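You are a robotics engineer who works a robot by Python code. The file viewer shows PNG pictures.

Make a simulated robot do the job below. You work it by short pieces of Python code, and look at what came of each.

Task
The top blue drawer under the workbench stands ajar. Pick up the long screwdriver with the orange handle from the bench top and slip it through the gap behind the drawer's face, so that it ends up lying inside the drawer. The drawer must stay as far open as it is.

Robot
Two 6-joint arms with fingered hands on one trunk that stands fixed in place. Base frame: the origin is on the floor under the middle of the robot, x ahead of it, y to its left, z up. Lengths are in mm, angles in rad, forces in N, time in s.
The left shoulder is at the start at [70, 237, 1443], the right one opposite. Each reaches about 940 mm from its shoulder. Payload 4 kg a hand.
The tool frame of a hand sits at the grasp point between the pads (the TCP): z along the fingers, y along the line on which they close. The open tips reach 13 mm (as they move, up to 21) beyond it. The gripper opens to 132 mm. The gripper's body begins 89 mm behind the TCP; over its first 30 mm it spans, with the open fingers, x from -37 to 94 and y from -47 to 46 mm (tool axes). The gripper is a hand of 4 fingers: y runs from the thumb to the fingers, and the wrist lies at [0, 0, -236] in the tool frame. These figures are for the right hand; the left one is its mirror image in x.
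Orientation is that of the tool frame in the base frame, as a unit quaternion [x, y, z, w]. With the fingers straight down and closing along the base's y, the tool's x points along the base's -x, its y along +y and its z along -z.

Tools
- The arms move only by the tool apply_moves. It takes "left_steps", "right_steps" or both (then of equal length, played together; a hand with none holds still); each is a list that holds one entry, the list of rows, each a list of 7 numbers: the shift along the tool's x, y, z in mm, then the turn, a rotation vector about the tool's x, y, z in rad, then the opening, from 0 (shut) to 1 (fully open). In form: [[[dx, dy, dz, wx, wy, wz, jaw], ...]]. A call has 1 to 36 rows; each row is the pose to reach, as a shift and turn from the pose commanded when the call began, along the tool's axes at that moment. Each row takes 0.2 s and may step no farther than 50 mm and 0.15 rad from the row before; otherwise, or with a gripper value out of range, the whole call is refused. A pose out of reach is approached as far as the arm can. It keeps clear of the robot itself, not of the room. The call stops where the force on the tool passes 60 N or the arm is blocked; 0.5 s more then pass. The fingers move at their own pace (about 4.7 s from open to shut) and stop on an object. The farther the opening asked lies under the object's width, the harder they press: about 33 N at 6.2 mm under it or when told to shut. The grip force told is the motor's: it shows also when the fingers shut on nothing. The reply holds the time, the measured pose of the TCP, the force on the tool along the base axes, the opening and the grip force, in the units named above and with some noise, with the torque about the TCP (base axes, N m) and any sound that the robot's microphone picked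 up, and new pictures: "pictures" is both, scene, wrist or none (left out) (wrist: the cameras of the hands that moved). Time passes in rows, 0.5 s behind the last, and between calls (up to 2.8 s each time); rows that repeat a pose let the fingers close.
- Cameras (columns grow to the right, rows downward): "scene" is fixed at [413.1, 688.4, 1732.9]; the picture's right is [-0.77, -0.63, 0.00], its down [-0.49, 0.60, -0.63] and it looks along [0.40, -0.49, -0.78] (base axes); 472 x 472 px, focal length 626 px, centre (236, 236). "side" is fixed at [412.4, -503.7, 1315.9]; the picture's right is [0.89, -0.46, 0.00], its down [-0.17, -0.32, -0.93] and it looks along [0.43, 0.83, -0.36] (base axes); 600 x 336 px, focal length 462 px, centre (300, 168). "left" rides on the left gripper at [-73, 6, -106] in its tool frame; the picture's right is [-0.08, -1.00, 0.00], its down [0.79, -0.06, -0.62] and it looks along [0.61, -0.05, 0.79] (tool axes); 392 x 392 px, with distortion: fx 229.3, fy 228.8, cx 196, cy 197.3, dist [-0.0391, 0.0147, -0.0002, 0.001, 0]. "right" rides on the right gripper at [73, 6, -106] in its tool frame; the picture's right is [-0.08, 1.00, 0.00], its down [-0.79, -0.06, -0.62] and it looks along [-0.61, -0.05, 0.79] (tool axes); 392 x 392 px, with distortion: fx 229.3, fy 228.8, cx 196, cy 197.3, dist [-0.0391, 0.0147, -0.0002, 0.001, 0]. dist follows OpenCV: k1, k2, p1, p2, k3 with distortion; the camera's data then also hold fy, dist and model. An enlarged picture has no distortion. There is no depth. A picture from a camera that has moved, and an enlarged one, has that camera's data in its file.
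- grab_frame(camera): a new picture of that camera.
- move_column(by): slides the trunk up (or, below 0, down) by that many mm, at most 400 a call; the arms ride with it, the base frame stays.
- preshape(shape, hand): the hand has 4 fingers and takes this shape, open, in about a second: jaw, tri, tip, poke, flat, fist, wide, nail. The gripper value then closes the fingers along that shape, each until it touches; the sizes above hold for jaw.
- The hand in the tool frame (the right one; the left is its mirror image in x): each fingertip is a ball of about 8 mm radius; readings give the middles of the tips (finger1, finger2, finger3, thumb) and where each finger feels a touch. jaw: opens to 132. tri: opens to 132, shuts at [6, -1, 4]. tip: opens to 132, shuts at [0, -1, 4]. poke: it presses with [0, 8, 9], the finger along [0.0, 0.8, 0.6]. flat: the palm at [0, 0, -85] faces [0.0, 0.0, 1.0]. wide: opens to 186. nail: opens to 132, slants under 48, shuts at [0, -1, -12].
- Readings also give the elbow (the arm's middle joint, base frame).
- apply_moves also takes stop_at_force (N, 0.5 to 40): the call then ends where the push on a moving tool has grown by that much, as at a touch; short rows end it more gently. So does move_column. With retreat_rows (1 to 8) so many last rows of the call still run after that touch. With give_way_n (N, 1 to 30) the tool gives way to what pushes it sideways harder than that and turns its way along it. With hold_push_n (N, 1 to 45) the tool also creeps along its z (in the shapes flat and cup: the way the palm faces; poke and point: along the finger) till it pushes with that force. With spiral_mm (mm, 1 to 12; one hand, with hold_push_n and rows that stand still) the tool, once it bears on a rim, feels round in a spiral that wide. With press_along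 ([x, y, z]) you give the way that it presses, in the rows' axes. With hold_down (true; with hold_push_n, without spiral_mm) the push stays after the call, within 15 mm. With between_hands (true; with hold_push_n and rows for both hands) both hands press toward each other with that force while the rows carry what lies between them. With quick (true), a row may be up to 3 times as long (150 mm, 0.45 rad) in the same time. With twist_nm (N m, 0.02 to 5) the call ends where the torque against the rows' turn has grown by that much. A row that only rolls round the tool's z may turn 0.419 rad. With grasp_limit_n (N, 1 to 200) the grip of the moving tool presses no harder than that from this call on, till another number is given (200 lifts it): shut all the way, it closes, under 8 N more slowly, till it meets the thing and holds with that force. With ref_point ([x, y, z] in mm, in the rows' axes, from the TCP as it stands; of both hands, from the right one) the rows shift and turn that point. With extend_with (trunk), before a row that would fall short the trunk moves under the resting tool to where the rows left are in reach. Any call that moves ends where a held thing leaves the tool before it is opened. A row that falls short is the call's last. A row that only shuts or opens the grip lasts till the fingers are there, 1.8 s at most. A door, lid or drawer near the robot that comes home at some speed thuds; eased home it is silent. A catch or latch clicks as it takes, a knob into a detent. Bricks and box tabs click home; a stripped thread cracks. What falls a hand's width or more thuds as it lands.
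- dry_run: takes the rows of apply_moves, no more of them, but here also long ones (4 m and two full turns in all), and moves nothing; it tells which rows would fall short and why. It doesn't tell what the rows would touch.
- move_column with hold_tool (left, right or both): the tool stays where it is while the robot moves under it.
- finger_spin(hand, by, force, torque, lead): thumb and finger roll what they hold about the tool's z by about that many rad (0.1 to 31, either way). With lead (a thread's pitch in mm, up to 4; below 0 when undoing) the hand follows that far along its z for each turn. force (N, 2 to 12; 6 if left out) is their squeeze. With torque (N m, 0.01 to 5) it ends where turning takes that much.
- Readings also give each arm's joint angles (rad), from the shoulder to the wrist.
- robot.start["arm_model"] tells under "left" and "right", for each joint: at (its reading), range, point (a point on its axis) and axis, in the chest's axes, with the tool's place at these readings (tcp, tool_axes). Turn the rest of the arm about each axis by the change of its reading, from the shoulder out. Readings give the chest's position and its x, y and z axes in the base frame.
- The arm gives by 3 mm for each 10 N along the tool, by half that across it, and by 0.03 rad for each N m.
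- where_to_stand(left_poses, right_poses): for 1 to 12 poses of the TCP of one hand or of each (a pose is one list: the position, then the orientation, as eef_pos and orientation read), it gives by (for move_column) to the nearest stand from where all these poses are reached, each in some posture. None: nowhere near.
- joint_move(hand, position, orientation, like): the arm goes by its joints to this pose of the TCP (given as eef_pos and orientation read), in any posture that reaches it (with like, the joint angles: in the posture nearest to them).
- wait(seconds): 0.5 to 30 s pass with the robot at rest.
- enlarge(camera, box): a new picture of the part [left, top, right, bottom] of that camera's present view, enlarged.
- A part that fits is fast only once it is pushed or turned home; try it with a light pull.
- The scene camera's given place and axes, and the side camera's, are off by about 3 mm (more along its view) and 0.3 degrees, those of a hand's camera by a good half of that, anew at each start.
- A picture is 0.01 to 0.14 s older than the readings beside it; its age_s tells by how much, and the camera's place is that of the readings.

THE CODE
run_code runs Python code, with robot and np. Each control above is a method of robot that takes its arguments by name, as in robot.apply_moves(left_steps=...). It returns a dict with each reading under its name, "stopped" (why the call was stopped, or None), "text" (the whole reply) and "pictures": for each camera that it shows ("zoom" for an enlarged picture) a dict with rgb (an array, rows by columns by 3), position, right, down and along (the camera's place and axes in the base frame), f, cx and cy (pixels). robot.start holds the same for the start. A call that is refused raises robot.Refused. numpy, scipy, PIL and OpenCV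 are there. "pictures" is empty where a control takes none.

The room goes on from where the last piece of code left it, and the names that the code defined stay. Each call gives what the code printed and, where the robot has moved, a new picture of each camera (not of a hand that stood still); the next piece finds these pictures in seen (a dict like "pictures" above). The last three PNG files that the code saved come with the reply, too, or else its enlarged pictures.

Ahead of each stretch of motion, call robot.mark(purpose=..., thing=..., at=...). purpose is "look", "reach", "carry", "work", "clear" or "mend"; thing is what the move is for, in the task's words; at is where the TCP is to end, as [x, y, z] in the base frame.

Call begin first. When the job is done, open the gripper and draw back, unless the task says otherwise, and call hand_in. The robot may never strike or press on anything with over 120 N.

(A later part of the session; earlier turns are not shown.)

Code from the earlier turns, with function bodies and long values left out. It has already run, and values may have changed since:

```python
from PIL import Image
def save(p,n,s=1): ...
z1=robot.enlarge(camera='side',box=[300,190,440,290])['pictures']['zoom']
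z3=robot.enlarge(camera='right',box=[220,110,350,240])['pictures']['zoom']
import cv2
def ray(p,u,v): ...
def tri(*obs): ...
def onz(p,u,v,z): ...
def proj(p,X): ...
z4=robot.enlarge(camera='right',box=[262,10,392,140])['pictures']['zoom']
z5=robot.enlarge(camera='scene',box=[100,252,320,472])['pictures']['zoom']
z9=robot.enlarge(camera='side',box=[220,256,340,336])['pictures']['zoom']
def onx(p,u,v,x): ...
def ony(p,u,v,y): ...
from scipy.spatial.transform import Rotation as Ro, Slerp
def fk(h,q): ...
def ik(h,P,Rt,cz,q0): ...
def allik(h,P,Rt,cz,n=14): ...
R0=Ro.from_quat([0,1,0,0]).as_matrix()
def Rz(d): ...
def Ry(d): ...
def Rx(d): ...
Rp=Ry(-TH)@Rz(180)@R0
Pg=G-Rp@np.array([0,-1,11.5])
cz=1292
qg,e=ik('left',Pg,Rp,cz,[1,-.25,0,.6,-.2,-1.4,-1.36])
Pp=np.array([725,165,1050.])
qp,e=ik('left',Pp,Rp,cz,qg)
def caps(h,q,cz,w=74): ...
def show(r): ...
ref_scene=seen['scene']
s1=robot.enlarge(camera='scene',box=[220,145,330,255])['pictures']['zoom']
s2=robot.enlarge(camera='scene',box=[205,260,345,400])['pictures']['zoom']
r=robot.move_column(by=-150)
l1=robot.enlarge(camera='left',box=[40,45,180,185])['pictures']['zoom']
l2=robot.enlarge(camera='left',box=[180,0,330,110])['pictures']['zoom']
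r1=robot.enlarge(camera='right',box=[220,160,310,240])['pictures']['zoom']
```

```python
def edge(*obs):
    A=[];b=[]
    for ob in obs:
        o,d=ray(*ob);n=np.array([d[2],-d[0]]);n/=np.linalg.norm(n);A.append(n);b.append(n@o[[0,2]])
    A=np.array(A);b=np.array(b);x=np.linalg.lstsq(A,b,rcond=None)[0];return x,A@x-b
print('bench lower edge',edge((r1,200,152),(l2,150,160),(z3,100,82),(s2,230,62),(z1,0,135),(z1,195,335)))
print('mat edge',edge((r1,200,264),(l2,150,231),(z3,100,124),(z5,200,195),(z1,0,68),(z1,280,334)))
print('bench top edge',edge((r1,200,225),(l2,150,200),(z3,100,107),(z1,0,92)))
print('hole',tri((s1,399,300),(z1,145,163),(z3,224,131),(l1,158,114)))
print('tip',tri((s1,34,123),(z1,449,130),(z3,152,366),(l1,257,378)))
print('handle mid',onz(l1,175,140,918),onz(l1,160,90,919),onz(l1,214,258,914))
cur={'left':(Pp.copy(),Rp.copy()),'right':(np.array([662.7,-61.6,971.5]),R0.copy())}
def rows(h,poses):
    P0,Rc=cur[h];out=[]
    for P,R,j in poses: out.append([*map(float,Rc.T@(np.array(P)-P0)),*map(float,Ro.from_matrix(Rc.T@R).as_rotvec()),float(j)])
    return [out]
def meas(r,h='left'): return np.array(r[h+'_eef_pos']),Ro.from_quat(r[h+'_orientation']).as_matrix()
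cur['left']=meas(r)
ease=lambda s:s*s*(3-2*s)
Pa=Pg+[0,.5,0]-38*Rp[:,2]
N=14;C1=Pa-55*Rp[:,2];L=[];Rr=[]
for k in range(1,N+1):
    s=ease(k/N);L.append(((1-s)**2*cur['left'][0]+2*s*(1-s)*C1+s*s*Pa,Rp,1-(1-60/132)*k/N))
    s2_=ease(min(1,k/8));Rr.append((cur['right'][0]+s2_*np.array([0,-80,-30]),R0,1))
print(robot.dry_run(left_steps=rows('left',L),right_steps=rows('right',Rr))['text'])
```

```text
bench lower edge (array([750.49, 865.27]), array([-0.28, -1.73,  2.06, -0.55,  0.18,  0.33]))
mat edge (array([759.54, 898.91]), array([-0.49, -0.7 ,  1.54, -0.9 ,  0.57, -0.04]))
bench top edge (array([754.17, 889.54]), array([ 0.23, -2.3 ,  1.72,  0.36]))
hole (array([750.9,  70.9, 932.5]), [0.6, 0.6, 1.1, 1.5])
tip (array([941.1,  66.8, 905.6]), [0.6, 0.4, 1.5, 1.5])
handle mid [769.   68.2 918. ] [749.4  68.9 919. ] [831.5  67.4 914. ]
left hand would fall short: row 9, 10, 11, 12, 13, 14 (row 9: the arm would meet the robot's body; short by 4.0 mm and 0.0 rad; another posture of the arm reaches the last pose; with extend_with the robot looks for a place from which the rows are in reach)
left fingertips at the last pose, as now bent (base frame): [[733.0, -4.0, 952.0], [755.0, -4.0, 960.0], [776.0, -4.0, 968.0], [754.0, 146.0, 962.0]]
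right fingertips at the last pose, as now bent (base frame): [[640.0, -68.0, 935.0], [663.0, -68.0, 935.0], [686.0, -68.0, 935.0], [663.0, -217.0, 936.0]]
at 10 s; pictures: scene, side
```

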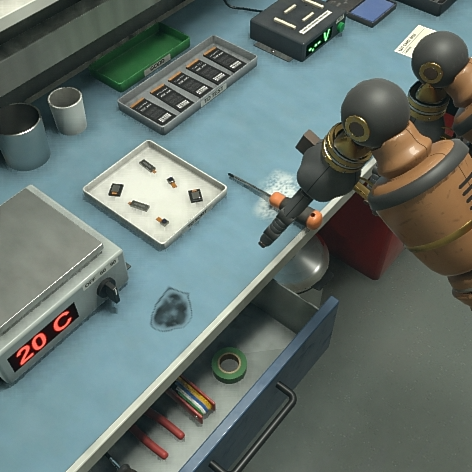

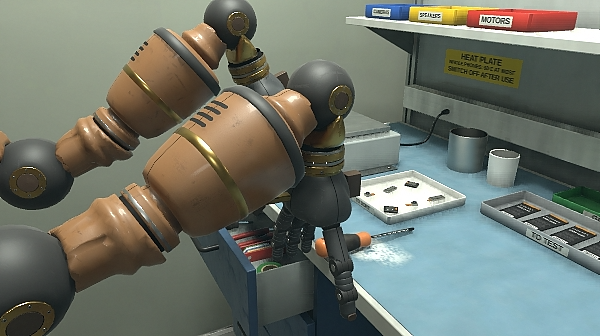

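```python
q=qp
for P,R,j in L:
    q,e=ik('left',P,R,cz,q);print(P,q,round(e,1))
def dr(**k):
    t=robot.dry_run(**k)['text'];print('\n'.join(l for l in t.split('\n') if 'fingertips' not in l))
print('left only');dr(left_steps=rows('left',L))
print('right first');dr(left_steps=rows('left',[(cur['left'][0],Rp,1)]*4+[(Pa,Rp,.45),(Pg,Rp,.45)]),right_steps=rows('right',[(cur['right'][0]+np.array([0,-200,-50])*min(1,k/4),R0,1) for k in range(1,7)]))
print('grasp direct');dr(left_steps=rows('left',[(Pg+[0,80,0],Rp,.45),(Pg+[0,40,0],Rp,.45),(Pg+[0,20,0],Rp,.45),(Pg+[0,10,0],Rp,.45),(Pg,Rp,.45)]))
print(robot.where_to_stand(left_poses=[[*Pg.tolist(),*Ro.from_matrix(Rp).as_quat().tolist()]])['text'])
```

```text
[ 725.74  161.73 1048.33] [ 0.84 -0.17  0.    1.4  -0.16 -1.88 -1.54] 0.0
[ 726.43  154.19 1045.56] [ 0.84 -0.18  0.    1.39 -0.17 -1.87 -1.54] 0.0
[ 727.56  143.23 1041.2 ] [ 0.84 -0.21  0.    1.37 -0.19 -1.85 -1.53] 0.0
[ 729.15  130.32 1035.41] [ 0.84 -0.23  0.    1.35 -0.21 -1.83 -1.52] 0.0
[ 731.19  116.83 1028.38] [ 0.83 -0.26  0.    1.33 -0.24 -1.8  -1.51] 0.0
[ 733.64  103.99 1020.33] [ 0.83 -0.28  0.    1.29 -0.25 -1.77 -1.49] 0.0
[ 736.47   92.73 1011.53] [ 0.83 -0.3   0.    1.26 -0.27 -1.74 -1.48] 0.0
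[ 739.55   83.62 1002.33] [ 0.83 -0.31  0.    1.23 -0.28 -1.71 -1.47] 0.0
[742.76  76.93 993.11] [ 0.83 -0.32  0.    1.19 -0.28 -1.68 -1.45] 0.0
[745.9   72.56 984.36] [ 0.83 -0.32  0.    1.16 -0.28 -1.65 -1.44] 0.0
[748.77  70.13 976.59] [ 0.84 -0.32  0.    1.13 -0.28 -1.62 -1.44] 0.0
[751.11  69.09 970.35] [ 0.84 -0.32  0.    1.11 -0.28 -1.6  -1.43] 0.0
[752.69  68.82 966.21] [ 0.84 -0.32  0.    1.1  -0.28 -1.59 -1.43] 0.0
[753.26  68.8  964.71] [ 0.84 -0.31  0.    1.09 -0.28 -1.58 -1.43] 0.0
left only
left hand would fall short: row 9, 10, 11, 12, 13, 14 (row 9: the arm would meet the robot's body; short by 4.0 mm and 0.0 rad; another posture of the arm reaches the last pose; with extend_with the robot looks for a place from which the rows are in reach)
right first
every row is in reach
grasp direct
every row is in reach
by: -100.0
at 10 s; pictures: scene, side
```

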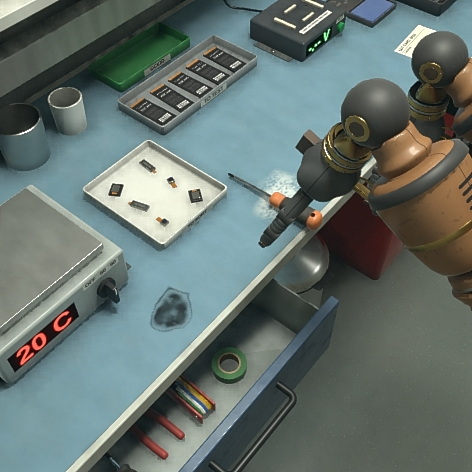

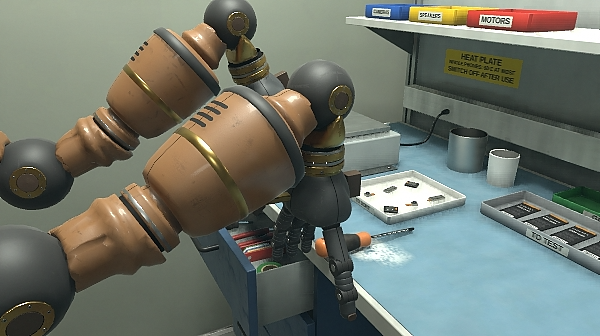

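```python
Pa=Pg+np.array([-2,0,38])
N=14;C1=Pa+np.array([0,0,40]);L=[];Rr=[]
for k in range(1,N+1):
    s=ease(k/N);L.append(((1-s)**2*cur['left'][0]+2*s*(1-s)*C1+s*s*Pa,Rp,1-(1-58/132)*k/N))
    s2_=ease(min(1,k/8));Rr.append((cur['right'][0]+s2_*np.array([0,-70,-30]),R0,1))
t=robot.dry_run(left_steps=rows('left',L+[(Pg,Rp,.44)]),right_steps=rows('right',Rr+Rr[-1:]))['text'];print(t.split('\n')[0])
if t.startswith('every row'):
    robot.mark(purpose='reach',thing='long screwdriver with the orange handle',at=Pg.round(1).tolist())
    r=robot.apply_moves(left_steps=rows('left',L),right_steps=rows('right',Rr));show(r)
    cur['left']=(Pa.copy(),Rp);cur['right']=(Rr[-1][0],R0)
```

```text
every row is in reach
time_s: 13.0
left_eef_pos: [763.6, 69.7, 965.5]
left_orientation: [0.983, 0.0, 0.181, -0.002]
left_wrist_force: [-0.7, 0.1, 0.4]
left_ft_torque: [-0.04, 0.01, 0.01]
left_width: 51.2
left_grasp_force: 0.0
left_shape: jaw
left_fingertips: [[-23.0, 35.1, 5.2], [-0.4, 35.0, 5.3], [22.2, 34.9, 5.3], [-0.3, -31.7, 2.5]]
left_joint angles: [0.881, -0.304, 0.0, 1.026, -0.267, -1.564, -1.415]
left_elbow: [356.5, 128.4, 1098.9]
right_eef_pos: [662.6, -131.9, 940.4]
right_orientation: [0.0, 1.0, 0.0, 0.0]
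right_wrist_force: [0.0, -0.4, 0.6]
right_ft_torque: [0.02, 0.01, -0.01]
right_width: 132.1
right_grasp_force: 0.1
right_shape: jaw
right_fingertips: [[22.4, 74.8, 4.7], [0.5, 74.2, 5.3], [-22.9, 74.4, 5.2], [0.0, -74.7, 3.9]]
right_joint angles: [0.782, -0.206, 0.0, 1.203, -0.159, -1.991, -1.491]
right_elbow: [340.7, -162.7, 1067.1]
left joints allow a turn about the tool's z of: [1.571, -4.363]
right joints allow a turn about the tool's z of: [4.363, -1.396]
trunk travel left (down, up): [-775.0, 165.0]
chest position: [0.1, -0.4, 1292.0]
chest axes: [[1.0, 0.0, -0.0004], [0.0, 1.0, 0.0], [0.0004, 0.0, 1.0]]
at 13 s; pictures: scene, right, left, side
```

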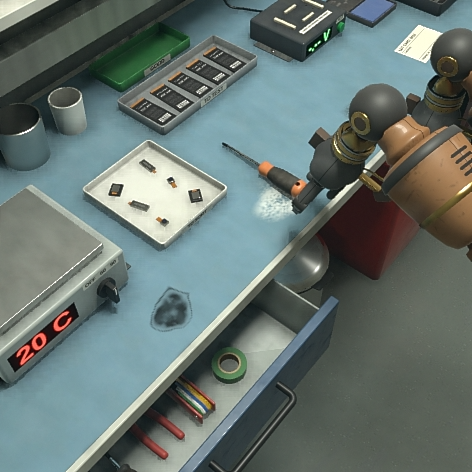

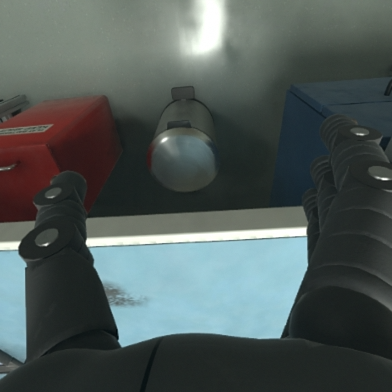

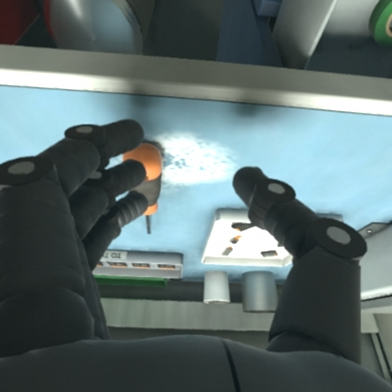

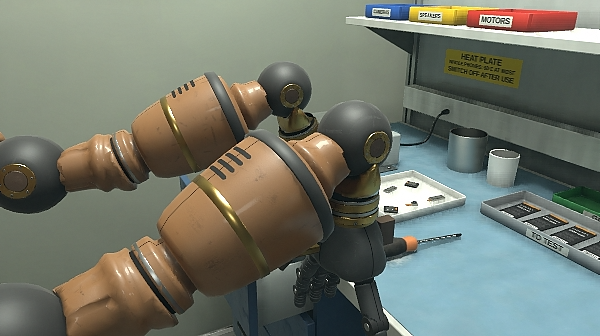

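```python
l1=robot.enlarge(camera='left',box=[95,130,205,240])['pictures']['zoom']
s4=robot.enlarge(camera='scene',box=[212,115,322,225])['pictures']['zoom']
d1=robot.enlarge(camera='side',box=[370,215,470,275])['pictures']['zoom']
```

```text
at 13 s; pictures: 036_zoom.png, 037_zoom.png, 038_zoom.png
```

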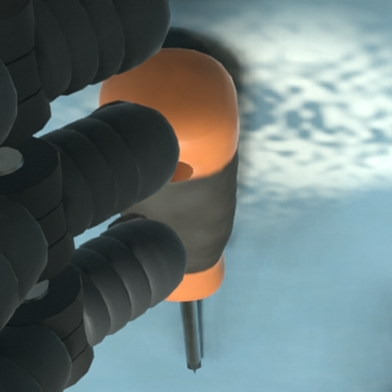

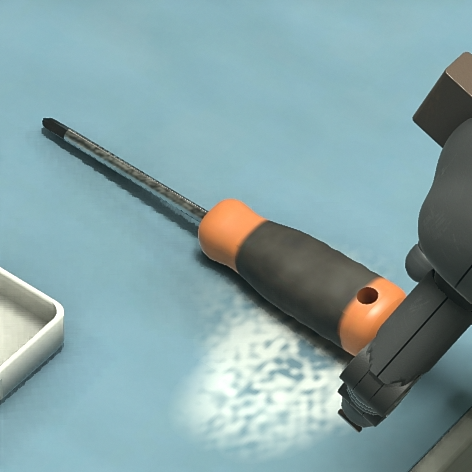

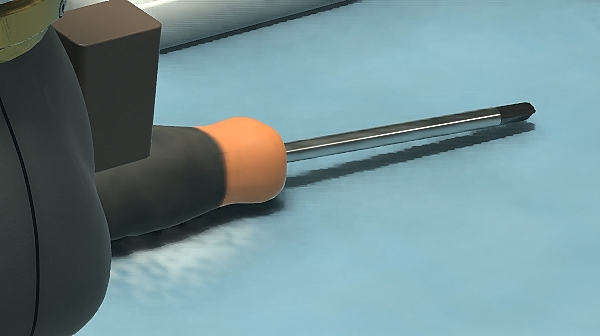

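```python
tip,e=tri((s4,42,121),(d1,535,109),(l1,194,372));print('tip',tip,e)
hole,e=tri((s4,368,295),(l1,172,172));print('hole',hole,e,onz(s4,368,295,932.5),'old',onz(s1,399,300,932.5),onz(s1,34,123,905.6),onz(s4,42,121,905.6))
print('mid',(onz(s4,322,243,917.5)+onz(s4,270,310,917.5))/2,'collar',tri((s4,228,230),(d1,255,159),(l1,188,277)))
Pl,Rl=meas(r)
def intool_x(p,u,v,x,Pl,Rl):
    o,d=ray(p,u,v);o=Rl.T@(o-Pl);d=Rl.T@d;return o+d*(x-o[0])/d[0]
for uv,x in [((338,235),-11.4),((276,188),-10.7),((20,168),-32.6),((84,130),-30.6)]: print(intool_x(seen['left'],*uv,x,Pl,Rl))
ax=tip-hole;yaw=np.degrees(np.arctan2(ax[1],ax[0]));print('yaw',yaw)
for th in (21,23,25,27):
    Rq=Rz(yaw)@Ry(-th)@Rz(180)@R0
    G=np.array([hole[0]+20,hole[1]-1.5,918.5]);Pq=G-Rq@np.array([0,0,5])
    print(th,Pq,*ik('left',Pq,Rq,cz,qg))
    dr(left_steps=rows('left',[(Pq+[0,0,40],Rq,.5),(Pq,Rq,.5)]))
```

```text
tip [1002.9   11.4  905.5] [0.8, 0.5, 1.0]
hole [812.   29.4 932.9] [1.3, 1.3] [813.1  27.5 932.5] old [750.8  70.2 932.5] [941.4  66.  905.6] [1003.    10.4  905.6]
mid [850.35  25.3  917.5 ] collar (array([893.5,  19.8, 913.6]), [2.3, 2.1, 3.3])
[-11.4  -53.97 -47.26]
[-10.7  -38.25 -17.31]
[-32.6   55.52 -47.09]
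[-30.6   50.27 -11.3 ]
yaw -5.386505261963708
21 [830.22  28.07 923.17] [ 1.26 -0.28  0.    0.18 -0.16 -1.04 -1.36] 12.639339573306602
left hand would fall short: row 1, 2 (row 1: the arm is stretched; short by 10.0 mm and 0.017 rad; the last pose is in reach with the trunk moved by -150.0 mm; with extend_with the robot looks for a place from which the rows are in reach)
23 [830.05  28.08 923.1 ] [ 1.25 -0.28  0.    0.18 -0.17 -1.02 -1.36] 7.840067722913505
left hand would fall short: row 2 (row 2: the arm is stretched; short by 42.0 mm and 0.0 rad; the last pose is in reach with the trunk moved by -100.0 mm; with extend_with the robot looks for a place from which the rows are in reach)
25 [829.9   28.1  923.03] [ 1.25 -0.29  0.    0.18 -0.19 -1.   -1.35] 3.0911024630163744
left hand would fall short: row 2 (row 2: the arm is stretched; short by 11.0 mm and 0.0 rad; the last pose is in reach with the trunk moved by -50.0 mm; with extend_with the robot looks for a place from which the rows are in reach)
27 [829.74  28.11 922.96] [ 1.16 -0.29  0.    0.34 -0.21 -1.05 -1.36] 6.453409032558845e-13
every row is in reach
at 13 s; pictures: scene, left, side
```

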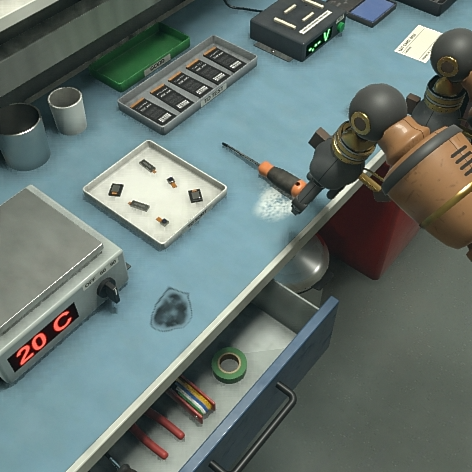

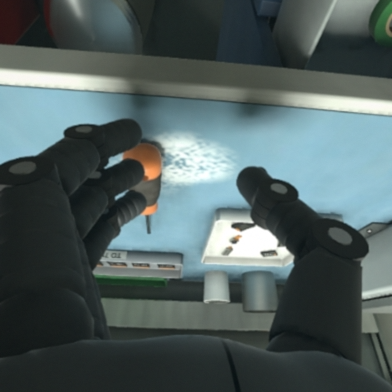

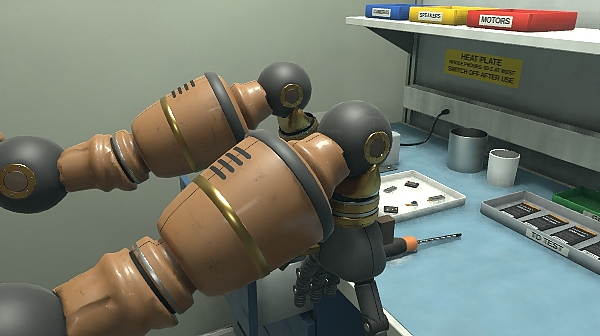

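```python
yaw=-4.8
Rq=Rz(yaw)@Rx(-12)@Ry(-27.5)@Rz(180)@R0
G=np.array([832,25.5,917.5]);Pq=G-Rq@np.array([0,1.3,3.8])
print(Pq,Rq[:,2],*ik('left',Pq,Rq,cz,qg))
for t_ in r['left_fingertips']: print(Pq+Rq@np.array(t_))
Ph=Pq+np.array([-6,7,36])
P0,Rc=meas(r);cur['left']=(Pa.copy(),Rp)
sl=Slerp([0,1],Ro.from_matrix([Rp,Rq]));L=[];N=8;C1=Ph+np.array([-14,0,16])
for k in range(1,N+1):
    s=ease(k/N);L.append(((1-s)**2*Pa+2*s*(1-s)*C1+s*s*Ph,sl(s).as_matrix(),58/132))
    print(L[-1][0],[ (L[-1][0]+L[-1][1]@np.array(t_)).round().tolist() for t_ in r['left_fingertips'][:3]])
t=robot.dry_run(left_steps=rows('left',L+[(Pq,Rq,.44),(Pq+[2,0,-2],Rq,.44)]))['text'];print(t.split('\n')[0])
if t.startswith('every row'):
    robot.mark(purpose='reach',thing='long screwdriver with the orange handle',at=Pq.round(1).tolist())
    r=robot.apply_moves(left_steps=rows('left',L));show(r)
    cur['left']=(Ph.copy(),Rq)
```

```text
[830.42  27.61 920.53] [ 0.44 -0.22 -0.87] [ 1.07 -0.23  0.    0.49  0.03 -1.08 -1.43] 2.220692216421833e-12
[809.34  -8.25 912.92]
[829.55  -7.69 923.02]
[849.72  -7.11 933.21]
[833.86  57.95 911.63]
[768.73  65.47 967.65] [[749.0, 30.0, 955.0], [770.0, 30.0, 963.0], [791.0, 31.0, 971.0]]
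[778.34  58.6  968.37] [[759.0, 23.0, 956.0], [780.0, 23.0, 964.0], [801.0, 24.0, 973.0]]
[790.54  50.35 968.45] [[771.0, 15.0, 957.0], [791.0, 15.0, 966.0], [812.0, 15.0, 975.0]]
[802.53  43.03 967.2 ] [[782.0, 7.0, 957.0], [803.0, 8.0, 966.0], [824.0, 8.0, 975.0]]
[812.4   37.98 964.52] [[792.0, 2.0, 955.0], [812.0, 3.0, 965.0], [833.0, 3.0, 974.0]]
[819.27  35.43 961.01] [[798.0, -0.0, 953.0], [819.0, 0.0, 962.0], [839.0, 1.0, 972.0]]
[823.16  34.67 957.86] [[802.0, -1.0, 950.0], [822.0, -1.0, 960.0], [843.0, -0.0, 970.0]]
[824.42  34.61 956.53] [[803.0, -1.0, 949.0], [824.0, -1.0, 959.0], [844.0, -0.0, 969.0]]
every row is in reach
time_s: 15.2
left_eef_pos: [824.5, 35.4, 956.0]
left_orientation: [0.966, -0.019, 0.232, 0.11]
left_wrist_force: [0.5, -0.2, -0.3]
left_ft_torque: [-0.01, 0.01, 0.01]
left_width: 57.1
left_grasp_force: 0.1
left_shape: jaw
left_fingertips: [[-22.9, 37.2, 5.0], [0.4, 37.4, 6.0], [22.6, 37.1, 4.9], [-0.1, -38.5, 3.5]]
left_joint angles: [1.014, -0.237, 0.0, 0.714, 0.017, -1.241, -1.438]
left_elbow: [381.9, 153.2, 1138.2]
right_eef_pos: [662.5, -131.9, 940.3]
right_orientation: [0.0, 1.0, 0.0, 0.0]
right_wrist_force: [-0.3, 1.2, 0.4]
right_ft_torque: [-0.02, 0.0, 0.02]
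right_width: 132.1
right_grasp_force: 0.0
right_shape: jaw
right_fingertips: [[22.4, 74.8, 4.7], [0.5, 74.2, 5.3], [-22.9, 74.4, 5.2], [0.0, -74.7, 3.9]]
right_joint angles: [0.782, -0.206, 0.0, 1.203, -0.159, -1.991, -1.491]
right_elbow: [340.7, -162.7, 1067.1]
left joints allow a turn about the tool's z of: [1.571, -4.363]
trunk travel left (down, up): [-775.0, 165.0]
chest position: [0.1, -0.4, 1292.0]
chest axes: [[1.0, 0.0, -0.0004], [0.0, 1.0, 0.0], [0.0004, 0.0, 1.0]]
at 15 s; pictures: scene, left, side
```

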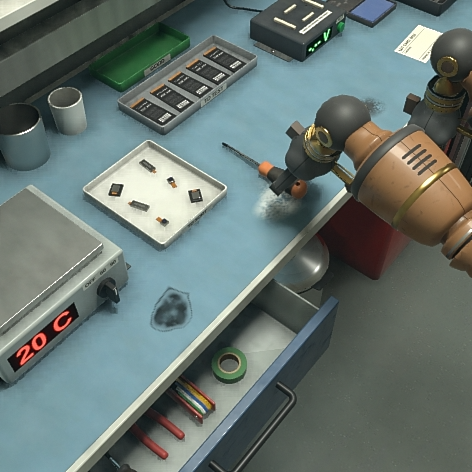

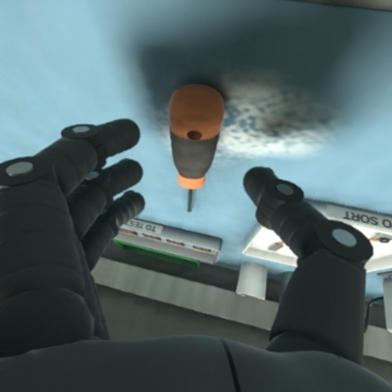

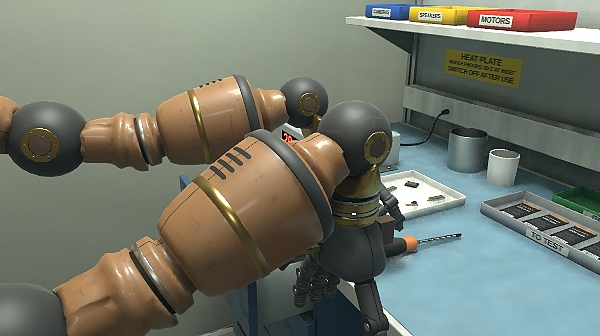

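```python
pl=seen['left']
h_=onz(pl,194,135,932.8);t_=onz(pl,190,211,905.5);m_=(onz(pl,170,135,918)+onz(pl,219,140,918))/2
print(h_,t_,m_)
assert abs(m_[1]-26)<3.5
Pq=G+[0,0,.5]-Rq@np.array([0,0,4.2])
L=[(Ph+(Pq-Ph)*s,Rq,58/132) for s in (.2,.45,.7,.9,1)]
r=robot.apply_moves(left_steps=rows('left',L),stop_at_force=6)
def brief(r): print({k:r[k] for k in r if k in('stopped','time_s') or (k.startswith('left') and 'joints allow' not in k and 'elbow' not in k) or 'sound' in k or 'touch' in k})
brief(r)
if r['stopped'] is None:
    cur['left']=(Pq.copy(),Rq)
    r=robot.apply_moves(left_steps=rows('left',[(Pq,Rq,0.1)]),grasp_limit_n=20);show(r)
```

```text
[812.7  29.4 932.8] [1000.8   12.7  905.5] [832.95  25.2  918.  ]
{'stopped': None, 'time_s': 17.1, 'left_eef_pos': [830.6, 28.2, 922.5], 'left_orientation': [0.966, -0.018, 0.233, 0.108], 'left_wrist_force': [0.6, 0.3, 3.6], 'left_ft_torque': [0.14, 0.01, -0.01], 'left_width': 57.7, 'left_grasp_force': 0.0, 'left_shape': 'jaw', 'left_fingertips': [[-22.9, 37.2, 5.0], [0.4, 37.4, 6.0], [22.6, 37.1, 4.9], [0.2, -39.1, 3.3]], 'left_touch': [None, None, None, [-6.6, -42.9, 14.2]], 'left_joint angles': [1.07, -0.237, 0.0, 0.511, 0.021, -1.089, -1.433]}
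time_s: 18.6
left_eef_pos: [830.6, 27.4, 921.3]
left_orientation: [0.967, -0.017, 0.232, 0.109]
left_wrist_force: [0.3, -2.0, 2.1]
left_mean force: [0.06, -0.34, 2.55]
left_ft_torque: [-0.07, 0.03, -0.04]
left_width: 24.1
left_grasp_force: 20.8
left_shape: jaw
left_fingertips: [[-23.0, 18.9, 4.8], [-0.7, 21.8, 5.8], [23.2, 18.4, 5.4], [0.0, -21.6, 2.8]]
left_touch: [[-24.4, 14.3, 6.9], [-1.0, 15.6, 6.1], [20.7, 12.9, 8.3], [-0.3, -16.1, 3.8]]
left_joint angles: [1.068, -0.237, 0.0, 0.51, 0.028, -1.087, -1.435]
left_elbow: [391.1, 153.4, 1151.6]
right_eef_pos: [661.6, -132.5, 939.0]
right_orientation: [0.0, 1.0, 0.0, 0.0]
right_wrist_force: [0.2, 0.5, -0.6]
right_mean force: [0.12, 0.21, -0.12]
right_ft_torque: [-0.02, -0.04, -0.02]
right_width: 132.1
right_grasp_force: 0.1
right_shape: jaw
right_fingertips: [[22.4, 74.8, 4.7], [0.5, 74.2, 5.3], [-22.9, 74.4, 5.2], [0.0, -74.7, 3.9]]
right_joint angles: [0.782, -0.206, 0.0, 1.203, -0.159, -1.991, -1.491]
right_elbow: [340.7, -162.7, 1067.1]
left joints allow a turn about the tool's z of: [1.571, -4.363]
trunk travel left (down, up): [-775.0, 165.0]
chest position: [-0.0, 0.6, 1291.8]
chest axes: [[1.0, 0.0, -0.0002], [0.0, 1.0, 0.0002], [0.0002, -0.0002, 1.0]]
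at 19 s; pictures: scene, left, side
```

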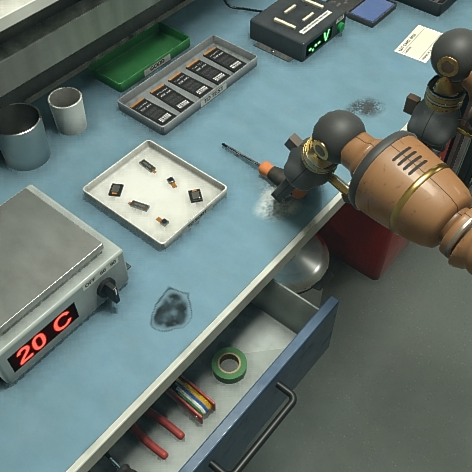

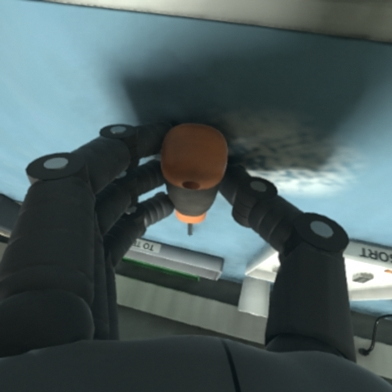

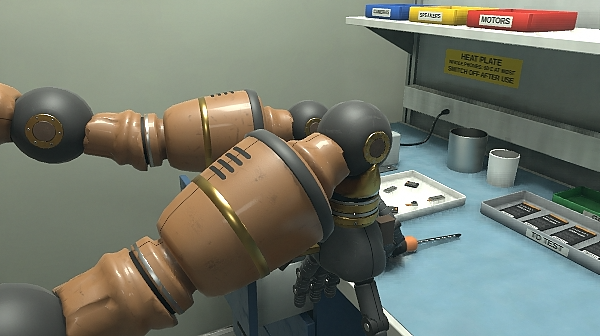

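```python
pg0=seen['left'];Pm,Rm=meas(r)
tipT=Rm.T@(np.array([1002.5,11.5,905.5])-Pm);holeT=Rm.T@(np.array([812.7,29,932.8])-Pm);print(tipT,holeT)
robot.mark(purpose='carry',thing='long screwdriver with the orange handle',at=[716,240,790])
P1=Pq+np.array([-22,20,50]);L=[];N=6;C1=Pq+np.array([-3,0,35])
for k in range(1,N+1):
    s=ease(k/N);L.append(((1-s)**2*Pq+2*s*(1-s)*C1+s*s*P1,Rq,.1))
r=robot.apply_moves(left_steps=rows('left',L));brief(r);cur['left']=(P1.copy(),Rq)
l1=robot.enlarge(camera='left',box=[125,110,265,250])['pictures']['zoom']
s4=robot.enlarge(camera='scene',box=[205,110,325,230])['pictures']['zoom']
d1=robot.enlarge(camera='side',box=[360,170,470,240])['pictures']['zoom']
```

```text
[145.89  -2.02  93.61] [-10.74   2.26 -18.3 ]
{'stopped': None, 'time_s': 20.3, 'left_eef_pos': [808.6, 47.6, 972.8], 'left_orientation': [0.967, -0.017, 0.231, 0.108], 'left_wrist_force': [-0.7, 0.0, -0.7], 'left_ft_torque': [0.0, 0.03, -0.03], 'left_width': 23.5, 'left_grasp_force': 19.9, 'left_shape': 'jaw', 'left_fingertips': [[-23.0, 17.8, 4.9], [0.2, 20.7, 6.2], [23.2, 17.0, 5.9], [0.0, -21.6, 2.8]], 'left_touch': [[-22.9, 12.1, 4.0], [0.3, 16.0, 6.2], [21.1, 12.1, 7.1], [-0.5, -14.7, 4.8]], 'left_joint angles': [0.944, -0.234, 0.0, 0.899, 0.012, -1.36, -1.45]}
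at 20 s; pictures: scene, left, side, 051_zoom.png, 052_zoom.png, 053_zoom.png
```

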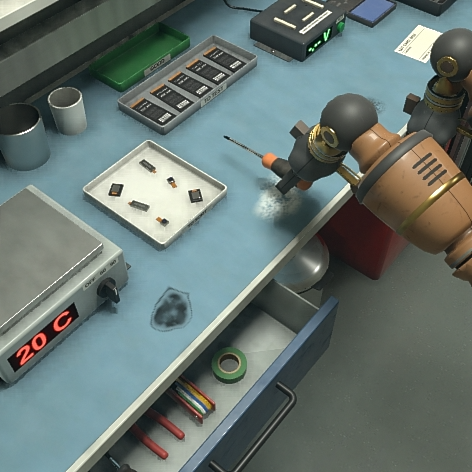

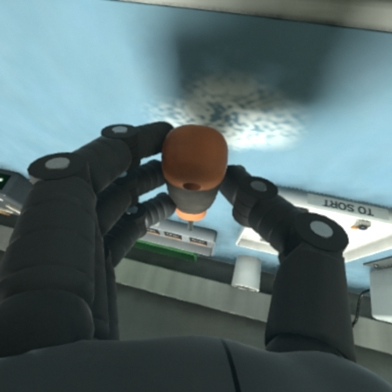

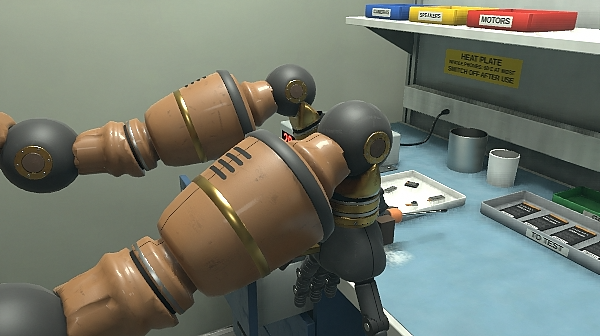

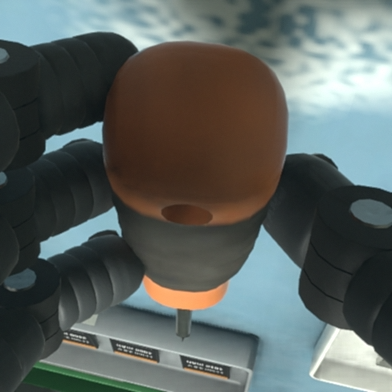

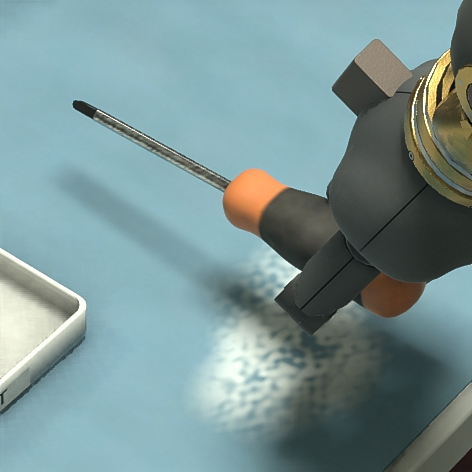

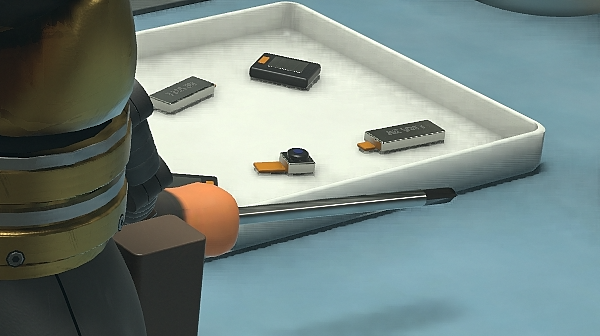

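```python
Pm,Rm=meas(r)
X,e=tri((s4,73,103),(d1,457,193),(l1,182,340));tipT=Rm.T@(X-Pm);print(X,e,tipT)
X,e=tri((s4,252,200),(d1,205,220));colT=Rm.T@(X-Pm);print(X,e,colT)
axT=(tipT-np.array([0,0,5.]));axT/=np.linalg.norm(axT);buttT=tipT-206.5*axT
print('rel',np.degrees(np.arctan2(axT[2],axT[0])),np.degrees(np.arctan2(*(tipT-colT)[[2,0]])),buttT,proj(s4,Pm+Rm@buttT),proj(l1,Pm+Rm@buttT))
for uv,x in [((321,229),-11.4),((259,185),-10.7),((57,164),-32.6),((119,129),-30.6)]: print(intool_x(seen['left'],*uv,x,Pm,Rm))
# side-view model: circles (tool x, tool z, radius)
def model(tipT,axT):
    b=tipT-206.5*axT;C=[]
    n=np.array([-axT[2],0,axT[0]])
    for sg in(-1,1): p=b+axT*8+n*8*sg;C.append((p[0],p[2],8))
    for s,rad in [(17,17),(27,17),(37,18),(47,18.5),(57,18),(67,17),(77,15),(87,13),(96,14)]+[(s,3.2) for s in range(110,205,5)]:
        p=b+axT*s;C.append((p[0],p[2],rad))
    ns=len(C)
    for sg in(-1,1):
        for z in range(8,-90,-6): C.append((sg*23,z,9 if z>-10 else 12))
        for z in range(-92,-140,-8): C.append((sg*33,z,7))
    C+= [(53,-108,4),(45,-108,4),(-83,-117,14),(-60,-117,5),(-48,-117,5)]
    return np.array(C),ns
CM,ns=model(tipT,axT)
BOX={'face':(640,659,700,860),'bench':(750,1400,865,900),'rail':(783,1400,855,870),'pull':(600,641,790,815)}
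def clr(x,z,lean):
    a=np.radians(lean);X=x+CM[:,0]*np.cos(a)+CM[:,1]*np.sin(a);Z=z+CM[:,0]*np.sin(a)-CM[:,1]*np.cos(a);o={}
    for k,(x0,x1,z0,z1_) in BOX.items():
        dx=np.maximum(x0-X,X-x1);dz=np.maximum(z0-Z,Z-z1_)
        o[k]=float((np.hypot(np.maximum(dx,0),np.maximum(dz,0))+np.minimum(np.maximum(dx,dz),0)-CM[:,2]).min())
    o['floor']=float((Z-CM[:,2]).min()-723);return o
for z in range(990,770,-10):
    best=[]
    for lean in (0,4,8,12,16):
        xs=np.arange(560,740,1.);c=[min(v for k,v in clr(x,z,lean).items() if k!='floor') for x in xs]
        if z>900:
            ok=xs>690-(z-850)*1.1;xs=xs[ok];c=np.array(c)[ok]
        else:
            ok=xs>620;xs=xs[ok];c=np.array(c)[ok]
        i=np.argmax(c);best.append((lean,int(xs[i]),round(float(c[i])),round(clr(xs[i],z,lean)['floor'])))
    print(z,best)
```

```text
[980.8  30.8 950.6] [0.3, 0.7, 0.8] [143.45  -2.31  99.22]
[869.9  38.2 961.4] [0.1, 0.1] [49.43  1.81 39.1 ]
rel 33.29806833430443 32.596091272377535 [-29.13   0.47 -14.14] [411.8 294.7] [210.1 101.4]
[-11.4  -48.49 -43.27]
[-10.7  -30.09 -14.12]
[-32.6   47.45 -41.98]
[-30.6   37.47  -5.4 ]
990 [(0, 561, 47, 168), (4, 560, 43, 178), (8, 560, 39, 188), (12, 560, 40, 199), (16, 560, 44, 210)]
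980 [(0, 566, 42, 158), (4, 560, 42, 168), (8, 560, 37, 178), (12, 560, 35, 189), (16, 560, 37, 200)]
970 [(0, 572, 37, 148), (4, 561, 41, 158), (8, 560, 37, 168), (12, 560, 32, 179), (16, 560, 32, 190)]
960 [(0, 577, 31, 138), (4, 570, 32, 148), (8, 570, 27, 158), (12, 570, 22, 169), (16, 570, 19, 180)]
950 [(0, 584, 27, 128), (4, 581, 21, 138), (8, 581, 16, 148), (12, 581, 11, 159), (16, 581, 7, 170)]
940 [(0, 594, 24, 118), (4, 592, 14, 128), (8, 592, 5, 138), (12, 592, 0, 149), (16, 592, -4, 160)]
930 [(0, 618, 19, 108), (4, 603, 16, 118), (8, 603, 5, 128), (12, 603, -5, 139), (16, 603, -14, 150)]
920 [(0, 634, 18, 98), (4, 622, 16, 108), (8, 614, 9, 118), (12, 614, -1, 129), (16, 614, -9, 140)]
910 [(0, 652, 17, 88), (4, 642, 14, 98), (8, 627, 13, 108), (12, 625, 4, 119), (16, 625, -4, 130)]
900 [(0, 669, 16, 78), (4, 662, 14, 88), (8, 652, 11, 98), (12, 639, 9, 109), (16, 621, 6, 120)]
890 [(0, 676, 12, 68), (4, 673, 11, 78), (8, 671, 10, 88), (12, 666, 8, 99), (16, 656, 5, 110)]
880 [(0, 695, 9, 58), (4, 693, 6, 68), (8, 689, 3, 78), (12, 685, 0, 89), (16, 682, -3, 100)]
870 [(0, 702, 11, 48), (4, 700, 9, 58), (8, 698, 7, 68), (12, 697, 5, 79), (16, 695, 3, 90)]
860 [(0, 704, 10, 38), (4, 705, 11, 48), (8, 705, 11, 58), (12, 704, 9, 69), (16, 703, 7, 80)]
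850 [(0, 704, 10, 28), (4, 705, 10, 38), (8, 706, 10, 48), (12, 707, 10, 59), (16, 709, 10, 70)]
840 [(0, 704, 10, 18), (4, 706, 11, 28), (8, 708, 10, 38), (12, 709, 10, 49), (16, 711, 9, 60)]
830 [(0, 704, 10, 8), (4, 707, 10, 18), (8, 709, 10, 28), (12, 711, 10, 39), (16, 714, 9, 50)]
820 [(0, 704, 10, -2), (4, 707, 10, 8), (8, 710, 10, 18), (12, 714, 10, 29), (16, 717, 9, 40)]
810 [(0, 702, 8, -12), (4, 707, 9, -2), (8, 712, 10, 8), (12, 716, 10, 19), (16, 720, 9, 30)]
800 [(0, 698, 4, -22), (4, 706, 7, -12), (8, 713, 10, -2), (12, 718, 10, 9), (16, 723, 9, 20)]
790 [(0, 693, -1, -32), (4, 700, 1, -22), (8, 707, 3, -12), (12, 715, 5, -1), (16, 725, 5, 10)]
780 [(0, 693, -1, -42), (4, 700, 0, -32), (8, 708, 0, -22), (12, 717, 0, -11), (16, 724, 1, 0)]
at 20 s; pictures: none, as the robot has not moved
```

```python
from scipy.interpolate import PchipInterpolator
YD=238
def RL(lean): return Ry(-lean)@Rz(180)@R0
W=np.array([(568,948,16),(579,934,11),(600,926,7),(624,918,4),(650,908,1.5),(669,899,0),(684,889,-1),(696,879,-1),(702,869,0),(704,858,2.5),(707,840,6),(711.5,820,10),(717,803,12)],float)
q=np.array(r['left_joint angles'])
for x,z,l in W:
    q,e=ik('left',[x,YD,z],RL(l),cz,q);print((x,z,l),q,round(e,1),{k:round(v) for k,v in clr(x,z,l).items()},(np.array([x,YD,z])+RL(l)@tipT).round())
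print('tray',onz(ref_scene,162,250,900),onz(ref_scene,227,195,900))
P2=np.array([W[1,0],YD,W[1,1]])
ctrl=np.array([P1,P1+[-60,45,8],[560,YD-15,985],[552,YD,948],P2])
from math import comb
def bez(C,s): n=len(C)-1;return sum(comb(n,i)*s**i*(1-s)**(n-i)*C[i] for i in range(n+1))
lf=PchipInterpolator([0,.4,.75,1],[27.5,26.5,20,W[1,2]])
N=18;Lc=[];q=np.array(r['left_joint angles'])
for k in range(1,N+1):
    s=ease(k/N);u=1-ease(min(1,s/.85));R=Rz(yaw*u)@Rx(-12*u)@RL(float(lf(s)));P=bez(ctrl,s);Lc.append((P,R,.1))
    q,e=ik('left',P,R,cz,q);print(P.round(),round(float(lf(s))),(P+R@tipT).round(),q[5].round(2),round(e,1),round(min(clr(P[0],P[2],float(lf(s))).values())))
dr(left_steps=rows('left',Lc+[([x,YD,z],RL(l),.1) for x,z,l in W[2:]]))
```

```text
(np.float64(568.0), np.float64(948.0), np.float64(16.0)) [ 0.36  0.    0.    1.94  0.   -2.01 -1.57] 3.6 {'face': 50, 'bench': 20, 'rail': 58, 'pull': 96, 'floor': 168} [733. 240. 892.]
(np.float64(579.0), np.float64(934.0), np.float64(11.0)) [ 0.4   0.    0.    1.83  0.   -2.01 -1.57] 8.1 {'face': 31, 'bench': 14, 'rail': 47, 'pull': 77, 'floor': 140} [739. 240. 864.]
(np.float64(600.0), np.float64(926.0), np.float64(7.0)) [ 0.49  0.    0.    1.68  0.   -2.01 -1.57] 8.6 {'face': 20, 'bench': 13, 'rail': 32, 'pull': 66, 'floor': 122} [754. 240. 845.]
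(np.float64(624.0), np.float64(918.0), np.float64(4.0)) [ 0.58  0.    0.    1.5   0.   -2.01 -1.57] 2.8 {'face': 16, 'bench': 17, 'rail': 24, 'pull': 63, 'floor': 106} [774. 240. 829.]
(np.float64(650.0), np.float64(908.0), np.float64(1.5)) [ 0.68  0.    0.    1.31  0.   -1.97 -1.57] 0.0 {'face': 15, 'bench': 17, 'rail': 26, 'pull': 63, 'floor': 90} [796. 240. 813.]
(np.float64(669.0), np.float64(899.0), np.float64(0.0)) [ 0.75  0.    0.    1.16  0.   -1.91 -1.57] 0.0 {'face': 15, 'bench': 16, 'rail': 27, 'pull': 63, 'floor': 77} [812. 240. 800.]
(np.float64(684.0), np.float64(889.0), np.float64(-1.0)) [ 0.81  0.    0.    1.03  0.   -1.85 -1.57] 0.0 {'face': 12, 'bench': 8, 'rail': 29, 'pull': 60, 'floor': 65} [826. 240. 787.]
(np.float64(696.0), np.float64(879.0), np.float64(-1.0)) [ 0.85  0.    0.    0.92  0.   -1.79 -1.57] 0.0 {'face': 9, 'bench': 9, 'rail': 26, 'pull': 56, 'floor': 55} [838. 240. 777.]
(np.float64(702.0), np.float64(869.0), np.float64(0.0)) [ 0.85  0.    0.    0.89  0.   -1.74 -1.57] 0.0 {'face': 11, 'bench': 11, 'rail': 25, 'pull': 51, 'floor': 47} [845. 240. 770.]
(np.float64(704.0), np.float64(858.0), np.float64(2.5)) [ 0.81  0.    0.    0.93  0.   -1.69 -1.57] 0.0 {'face': 10, 'bench': 11, 'rail': 28, 'pull': 44, 'floor': 42} [852. 240. 765.]
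(np.float64(707.0), np.float64(840.0), np.float64(6.0)) [ 0.76  0.    0.    0.96  0.   -1.62 -1.57] 0.0 {'face': 11, 'bench': 10, 'rail': 38, 'pull': 37, 'floor': 33} [860. 240. 756.]
(np.float64(711.5), np.float64(820.0), np.float64(10.0)) [ 0.71  0.    0.    0.98  0.   -1.52 -1.57] 0.0 {'face': 10, 'bench': 11, 'rail': 41, 'pull': 35, 'floor': 24} [870. 240. 747.]
(np.float64(717.0), np.float64(803.0), np.float64(12.0)) [ 0.7   0.    0.    0.95  0.   -1.44 -1.57] 0.0 {'face': 10, 'bench': 10, 'rail': 40, 'pull': 37, 'floor': 12} [878. 240. 736.]
tray [916.1 269.7 900. ] [911.8 104.3 900. ]
[806.  48. 972.] 27 [978.  31. 950.] -1.36 0.0 45
[799.  53. 973.] 27 [971.  37. 951.] -1.39 0.0 46
[787.  62. 974.] 27 [959.  46. 952.] -1.44 0.0 47
[768.  76. 975.] 27 [940.  60. 953.] -1.51 0.0 48
[743.  94. 976.] 27 [916.  79. 954.] -1.58 0.0 51
[714. 115. 977.] 27 [886. 103. 953.] -1.66 0.0 51
[682. 139. 976.] 27 [854. 128. 952.] -1.74 0.0 49
[650. 162. 974.] 26 [822. 154. 949.] -1.8 0.0 46
[622. 184. 970.] 25 [794. 179. 942.] -1.85 0.0 40
[599. 202. 966.] 24 [770. 199. 933.] -1.9 0.0 31
[583. 216. 960.] 22 [753. 216. 922.] -1.94 0.0 20
[573. 226. 954.] 20 [742. 228. 910.] -1.97 0.0 15
[569. 232. 948.] 18 [737. 235. 899.] -1.99 0.0 16
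[570. 236. 943.] 16 [735. 238. 887.] -2.01 0.2 18
[572. 237. 939.] 14 [736. 240. 878.] -2.01 3.4 17
[576. 238. 936.] 12 [737. 240. 870.] -2.01 5.9 16
[578. 238. 935.] 11 [738. 240. 866.] -2.01 7.5 15
[579. 238. 934.] 11 [739. 240. 864.] -2.01 8.1 14
left hand would fall short: row 16, 17, 18, 19, 20 (row 16: joint 5 at its end (1 is at the shoulder); short by 4.0 mm and 0.052 rad; another posture of the arm reaches the last pose; with extend_with the robot looks for a place from which the rows are in reach)
at 20 s; pictures: scene, side
```

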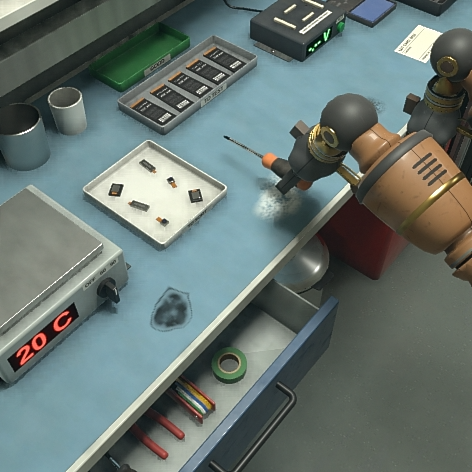

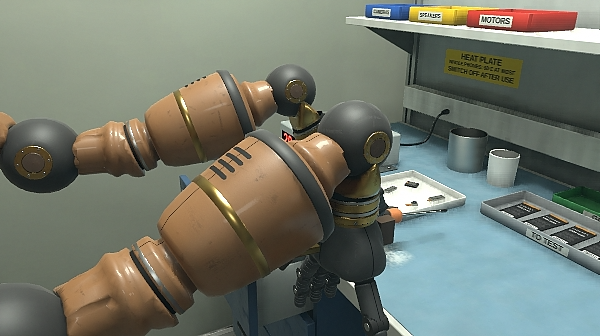

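```python
q=np.array([.5,0,0,1.6,0,-1.9,-1.57])
for x in range(560,701,10):
    best=None
    for l in np.arange(-2,24,1.):
        zs=np.arange(870,945,1.);c=np.array([min(clr(x,z,l).values()) if z-174.4*np.sin(np.radians(34.7-l))<880 else -99 for z in zs])
        for i in np.argsort(-c)[:9:2]:
            if best is not None and c[i]<=best[0]: break
            q2,e=ik('left',[x,YD,zs[i]],RL(l),cz,q)
            if e<.1 and q2[5]>-1.985: best=(round(c[i],1),zs[i],l,q2[5].round(3));break
    print(x,np.array(best))
```

```text
560 [ 27.8  928.    16.    -1.98]
570 [ 20.   921.    14.    -1.98]
580 [ 15.   915.    13.    -1.97]
590 [ 12.9  914.    12.    -1.97]
600 [ 12.9  916.    10.    -1.98]
610 [ 12.1  916.     9.    -1.98]
620 [ 13.1  913.     8.    -1.97]
630 [ 14.1  912.     6.    -1.97]
640 [ 15.1  912.     3.    -1.98]
650 [ 16.3  910.     1.    -1.98]
660 [ 17.6  908.    -2.    -1.97]
670 [ 16.6  901.    -2.    -1.93]
680 [ 12.   889.    -2.    -1.87]
690 [  9.5  884.    -2.    -1.82]
700 [ 10.   874.    -2.    -1.76]
at 20 s; pictures: none, as the robot has not moved
```

```python
W=np.array([(562,927,16),(570,921,14.4),(580,917,13),(590,915.5,11.7),(600,915,10.3),(610,915,9),(620,914,7.5),(630,912,5.8),(640,911,3.8),(650,908.5,1.8),(660,905,0),(670,898.5,-1.2),(680,890,-1.5),(690,884,-1.5),(697,878,-1),(702,869,0),(704,858,2.5),(705.5,849,4.3),(707,840,6),(709,830,8),(711.5,820,10),(714.5,811,11.2),(717,803,12)],float)
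P2=np.array([W[0,0],YD,W[0,1]])
ctrl=np.array([P1,P1+[-60,45,8],[580,YD-20,985],[545,YD,955],P2])
lf=PchipInterpolator([0,.4,.75,1],[27.5,26.5,22,W[0,2]])
N=16;Lc=[];q=np.array(r['left_joint angles']);mc=[]
for k in range(1,N+1):
    s=ease(k/N);u=1-ease(min(1,s/.85));R=Rz(yaw*u)@Rx(-12*u)@RL(float(lf(s)));P=bez(ctrl,s);Lc.append((P,R,.1))
    mc.append(round(min(clr(P[0],P[2],float(lf(s))).values())))
print(mc,[round(min(clr(*w).values())) for w in W])
t=robot.dry_run(left_steps=rows('left',Lc[1::2]+[([x,YD,z],RL(l),.1) for x,z,l in W[1:]]))['text'];print(t.split('\n')[0])
if t.startswith('every row') and min(mc)>=15:
    robot.mark(purpose='carry',thing='long screwdriver with the orange handle',at=[719,YD,792])
    r=robot.apply_moves(left_steps=rows('left',Lc));brief(r);cur['left']=(P2.copy(),RL(W[0,2]))
    l1=robot.enlarge(camera='left',box=[115,120,275,280])['pictures']['zoom']
    s4=robot.enlarge(camera='scene',box=[235,250,395,410])['pictures']['zoom']
```

```text
[45, 46, 48, 50, 51, 50, 48, 42, 34, 24, 21, 24, 27, 27, 26, 26] [26, 19, 14, 13, 12, 12, 13, 14, 15, 15, 16, 15, 11, 9, 9, 11, 10, 11, 10, 10, 10, 10, 10]
every row is in reach
{'stopped': None, 'time_s': 23.9, 'left_eef_pos': [559.9, 237.9, 926.9], 'left_orientation': [0.99, 0.0, 0.138, -0.001], 'left_wrist_force': [-0.4, 0.4, -0.8], 'left_ft_torque': [0.01, 0.03, -0.01], 'left_width': 23.4, 'left_grasp_force': 20.1, 'left_shape': 'jaw', 'left_fingertips': [[-23.0, 17.8, 4.9], [0.2, 20.7, 6.2], [23.2, 17.0, 5.9], [0.0, -21.6, 2.8]], 'left_touch': [[-21.4, 12.0, 4.0], [-0.1, 15.9, 4.6], [20.2, 12.3, 6.9], [0.6, -15.7, 4.2]], 'left_joint angles': [0.319, 0.003, 0.0, 1.941, 0.002, -1.981, -1.569]}
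at 24 s; pictures: scene, left, side, 059_zoom.png, 060_zoom.png
```

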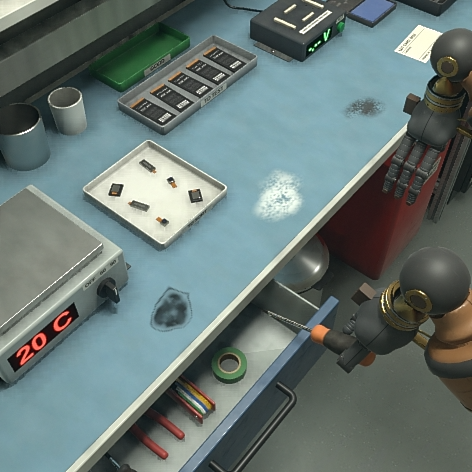

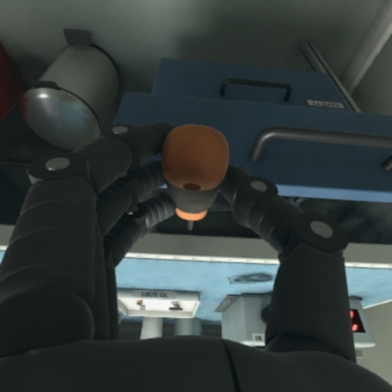

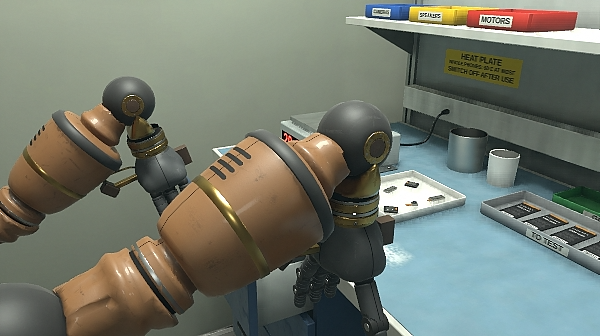

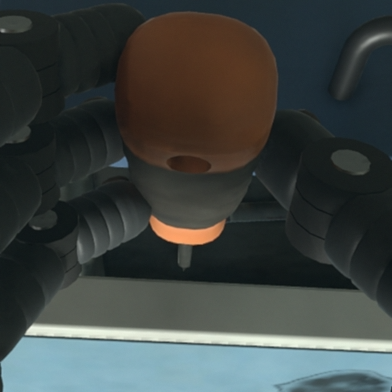

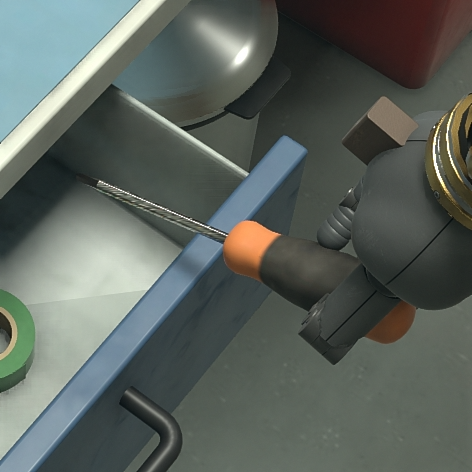

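```python
Pm,Rm=meas(r)
X,e=tri((s4,77,175),(l1,184,270));print(X,e,Rm.T@(X-Pm),tipT)
print('bench lower edge',onx(l1,200,281,750),'face',onz(seen['left'],330,198,859),'corner',onz(s4,284,136,860))
a=(255*np.clip(l1['rgb']/90.,0,1)**.8).astype(np.uint8)
b=robot.enlarge(camera='left',box=[130,170,330,270])['pictures']['zoom']
bb=(255*np.clip(b['rgb']/90.,0,1)**.8).astype(np.uint8)
for X in [(850,240,723),(885,240,723),(885,296,723),(950,240,723)]:
    cv2.circle(a,tuple(int(v) for v in proj(l1,X)),2,(255,0,0),-1)
Image.fromarray(np.hstack([a,bb])).resize((1568,784),Image.LANCZOS).save('in.png')
```

```text
[725.7 242.3 871.1] [0.5, 0.5] [144.22  -4.24  99.02] [143.45  -2.31  99.22]
bench lower edge [750.  253.  864.5] face [654.4 393.8 859. ] corner [655.5 141.7 860. ]
at 24 s; pictures: in.png
```

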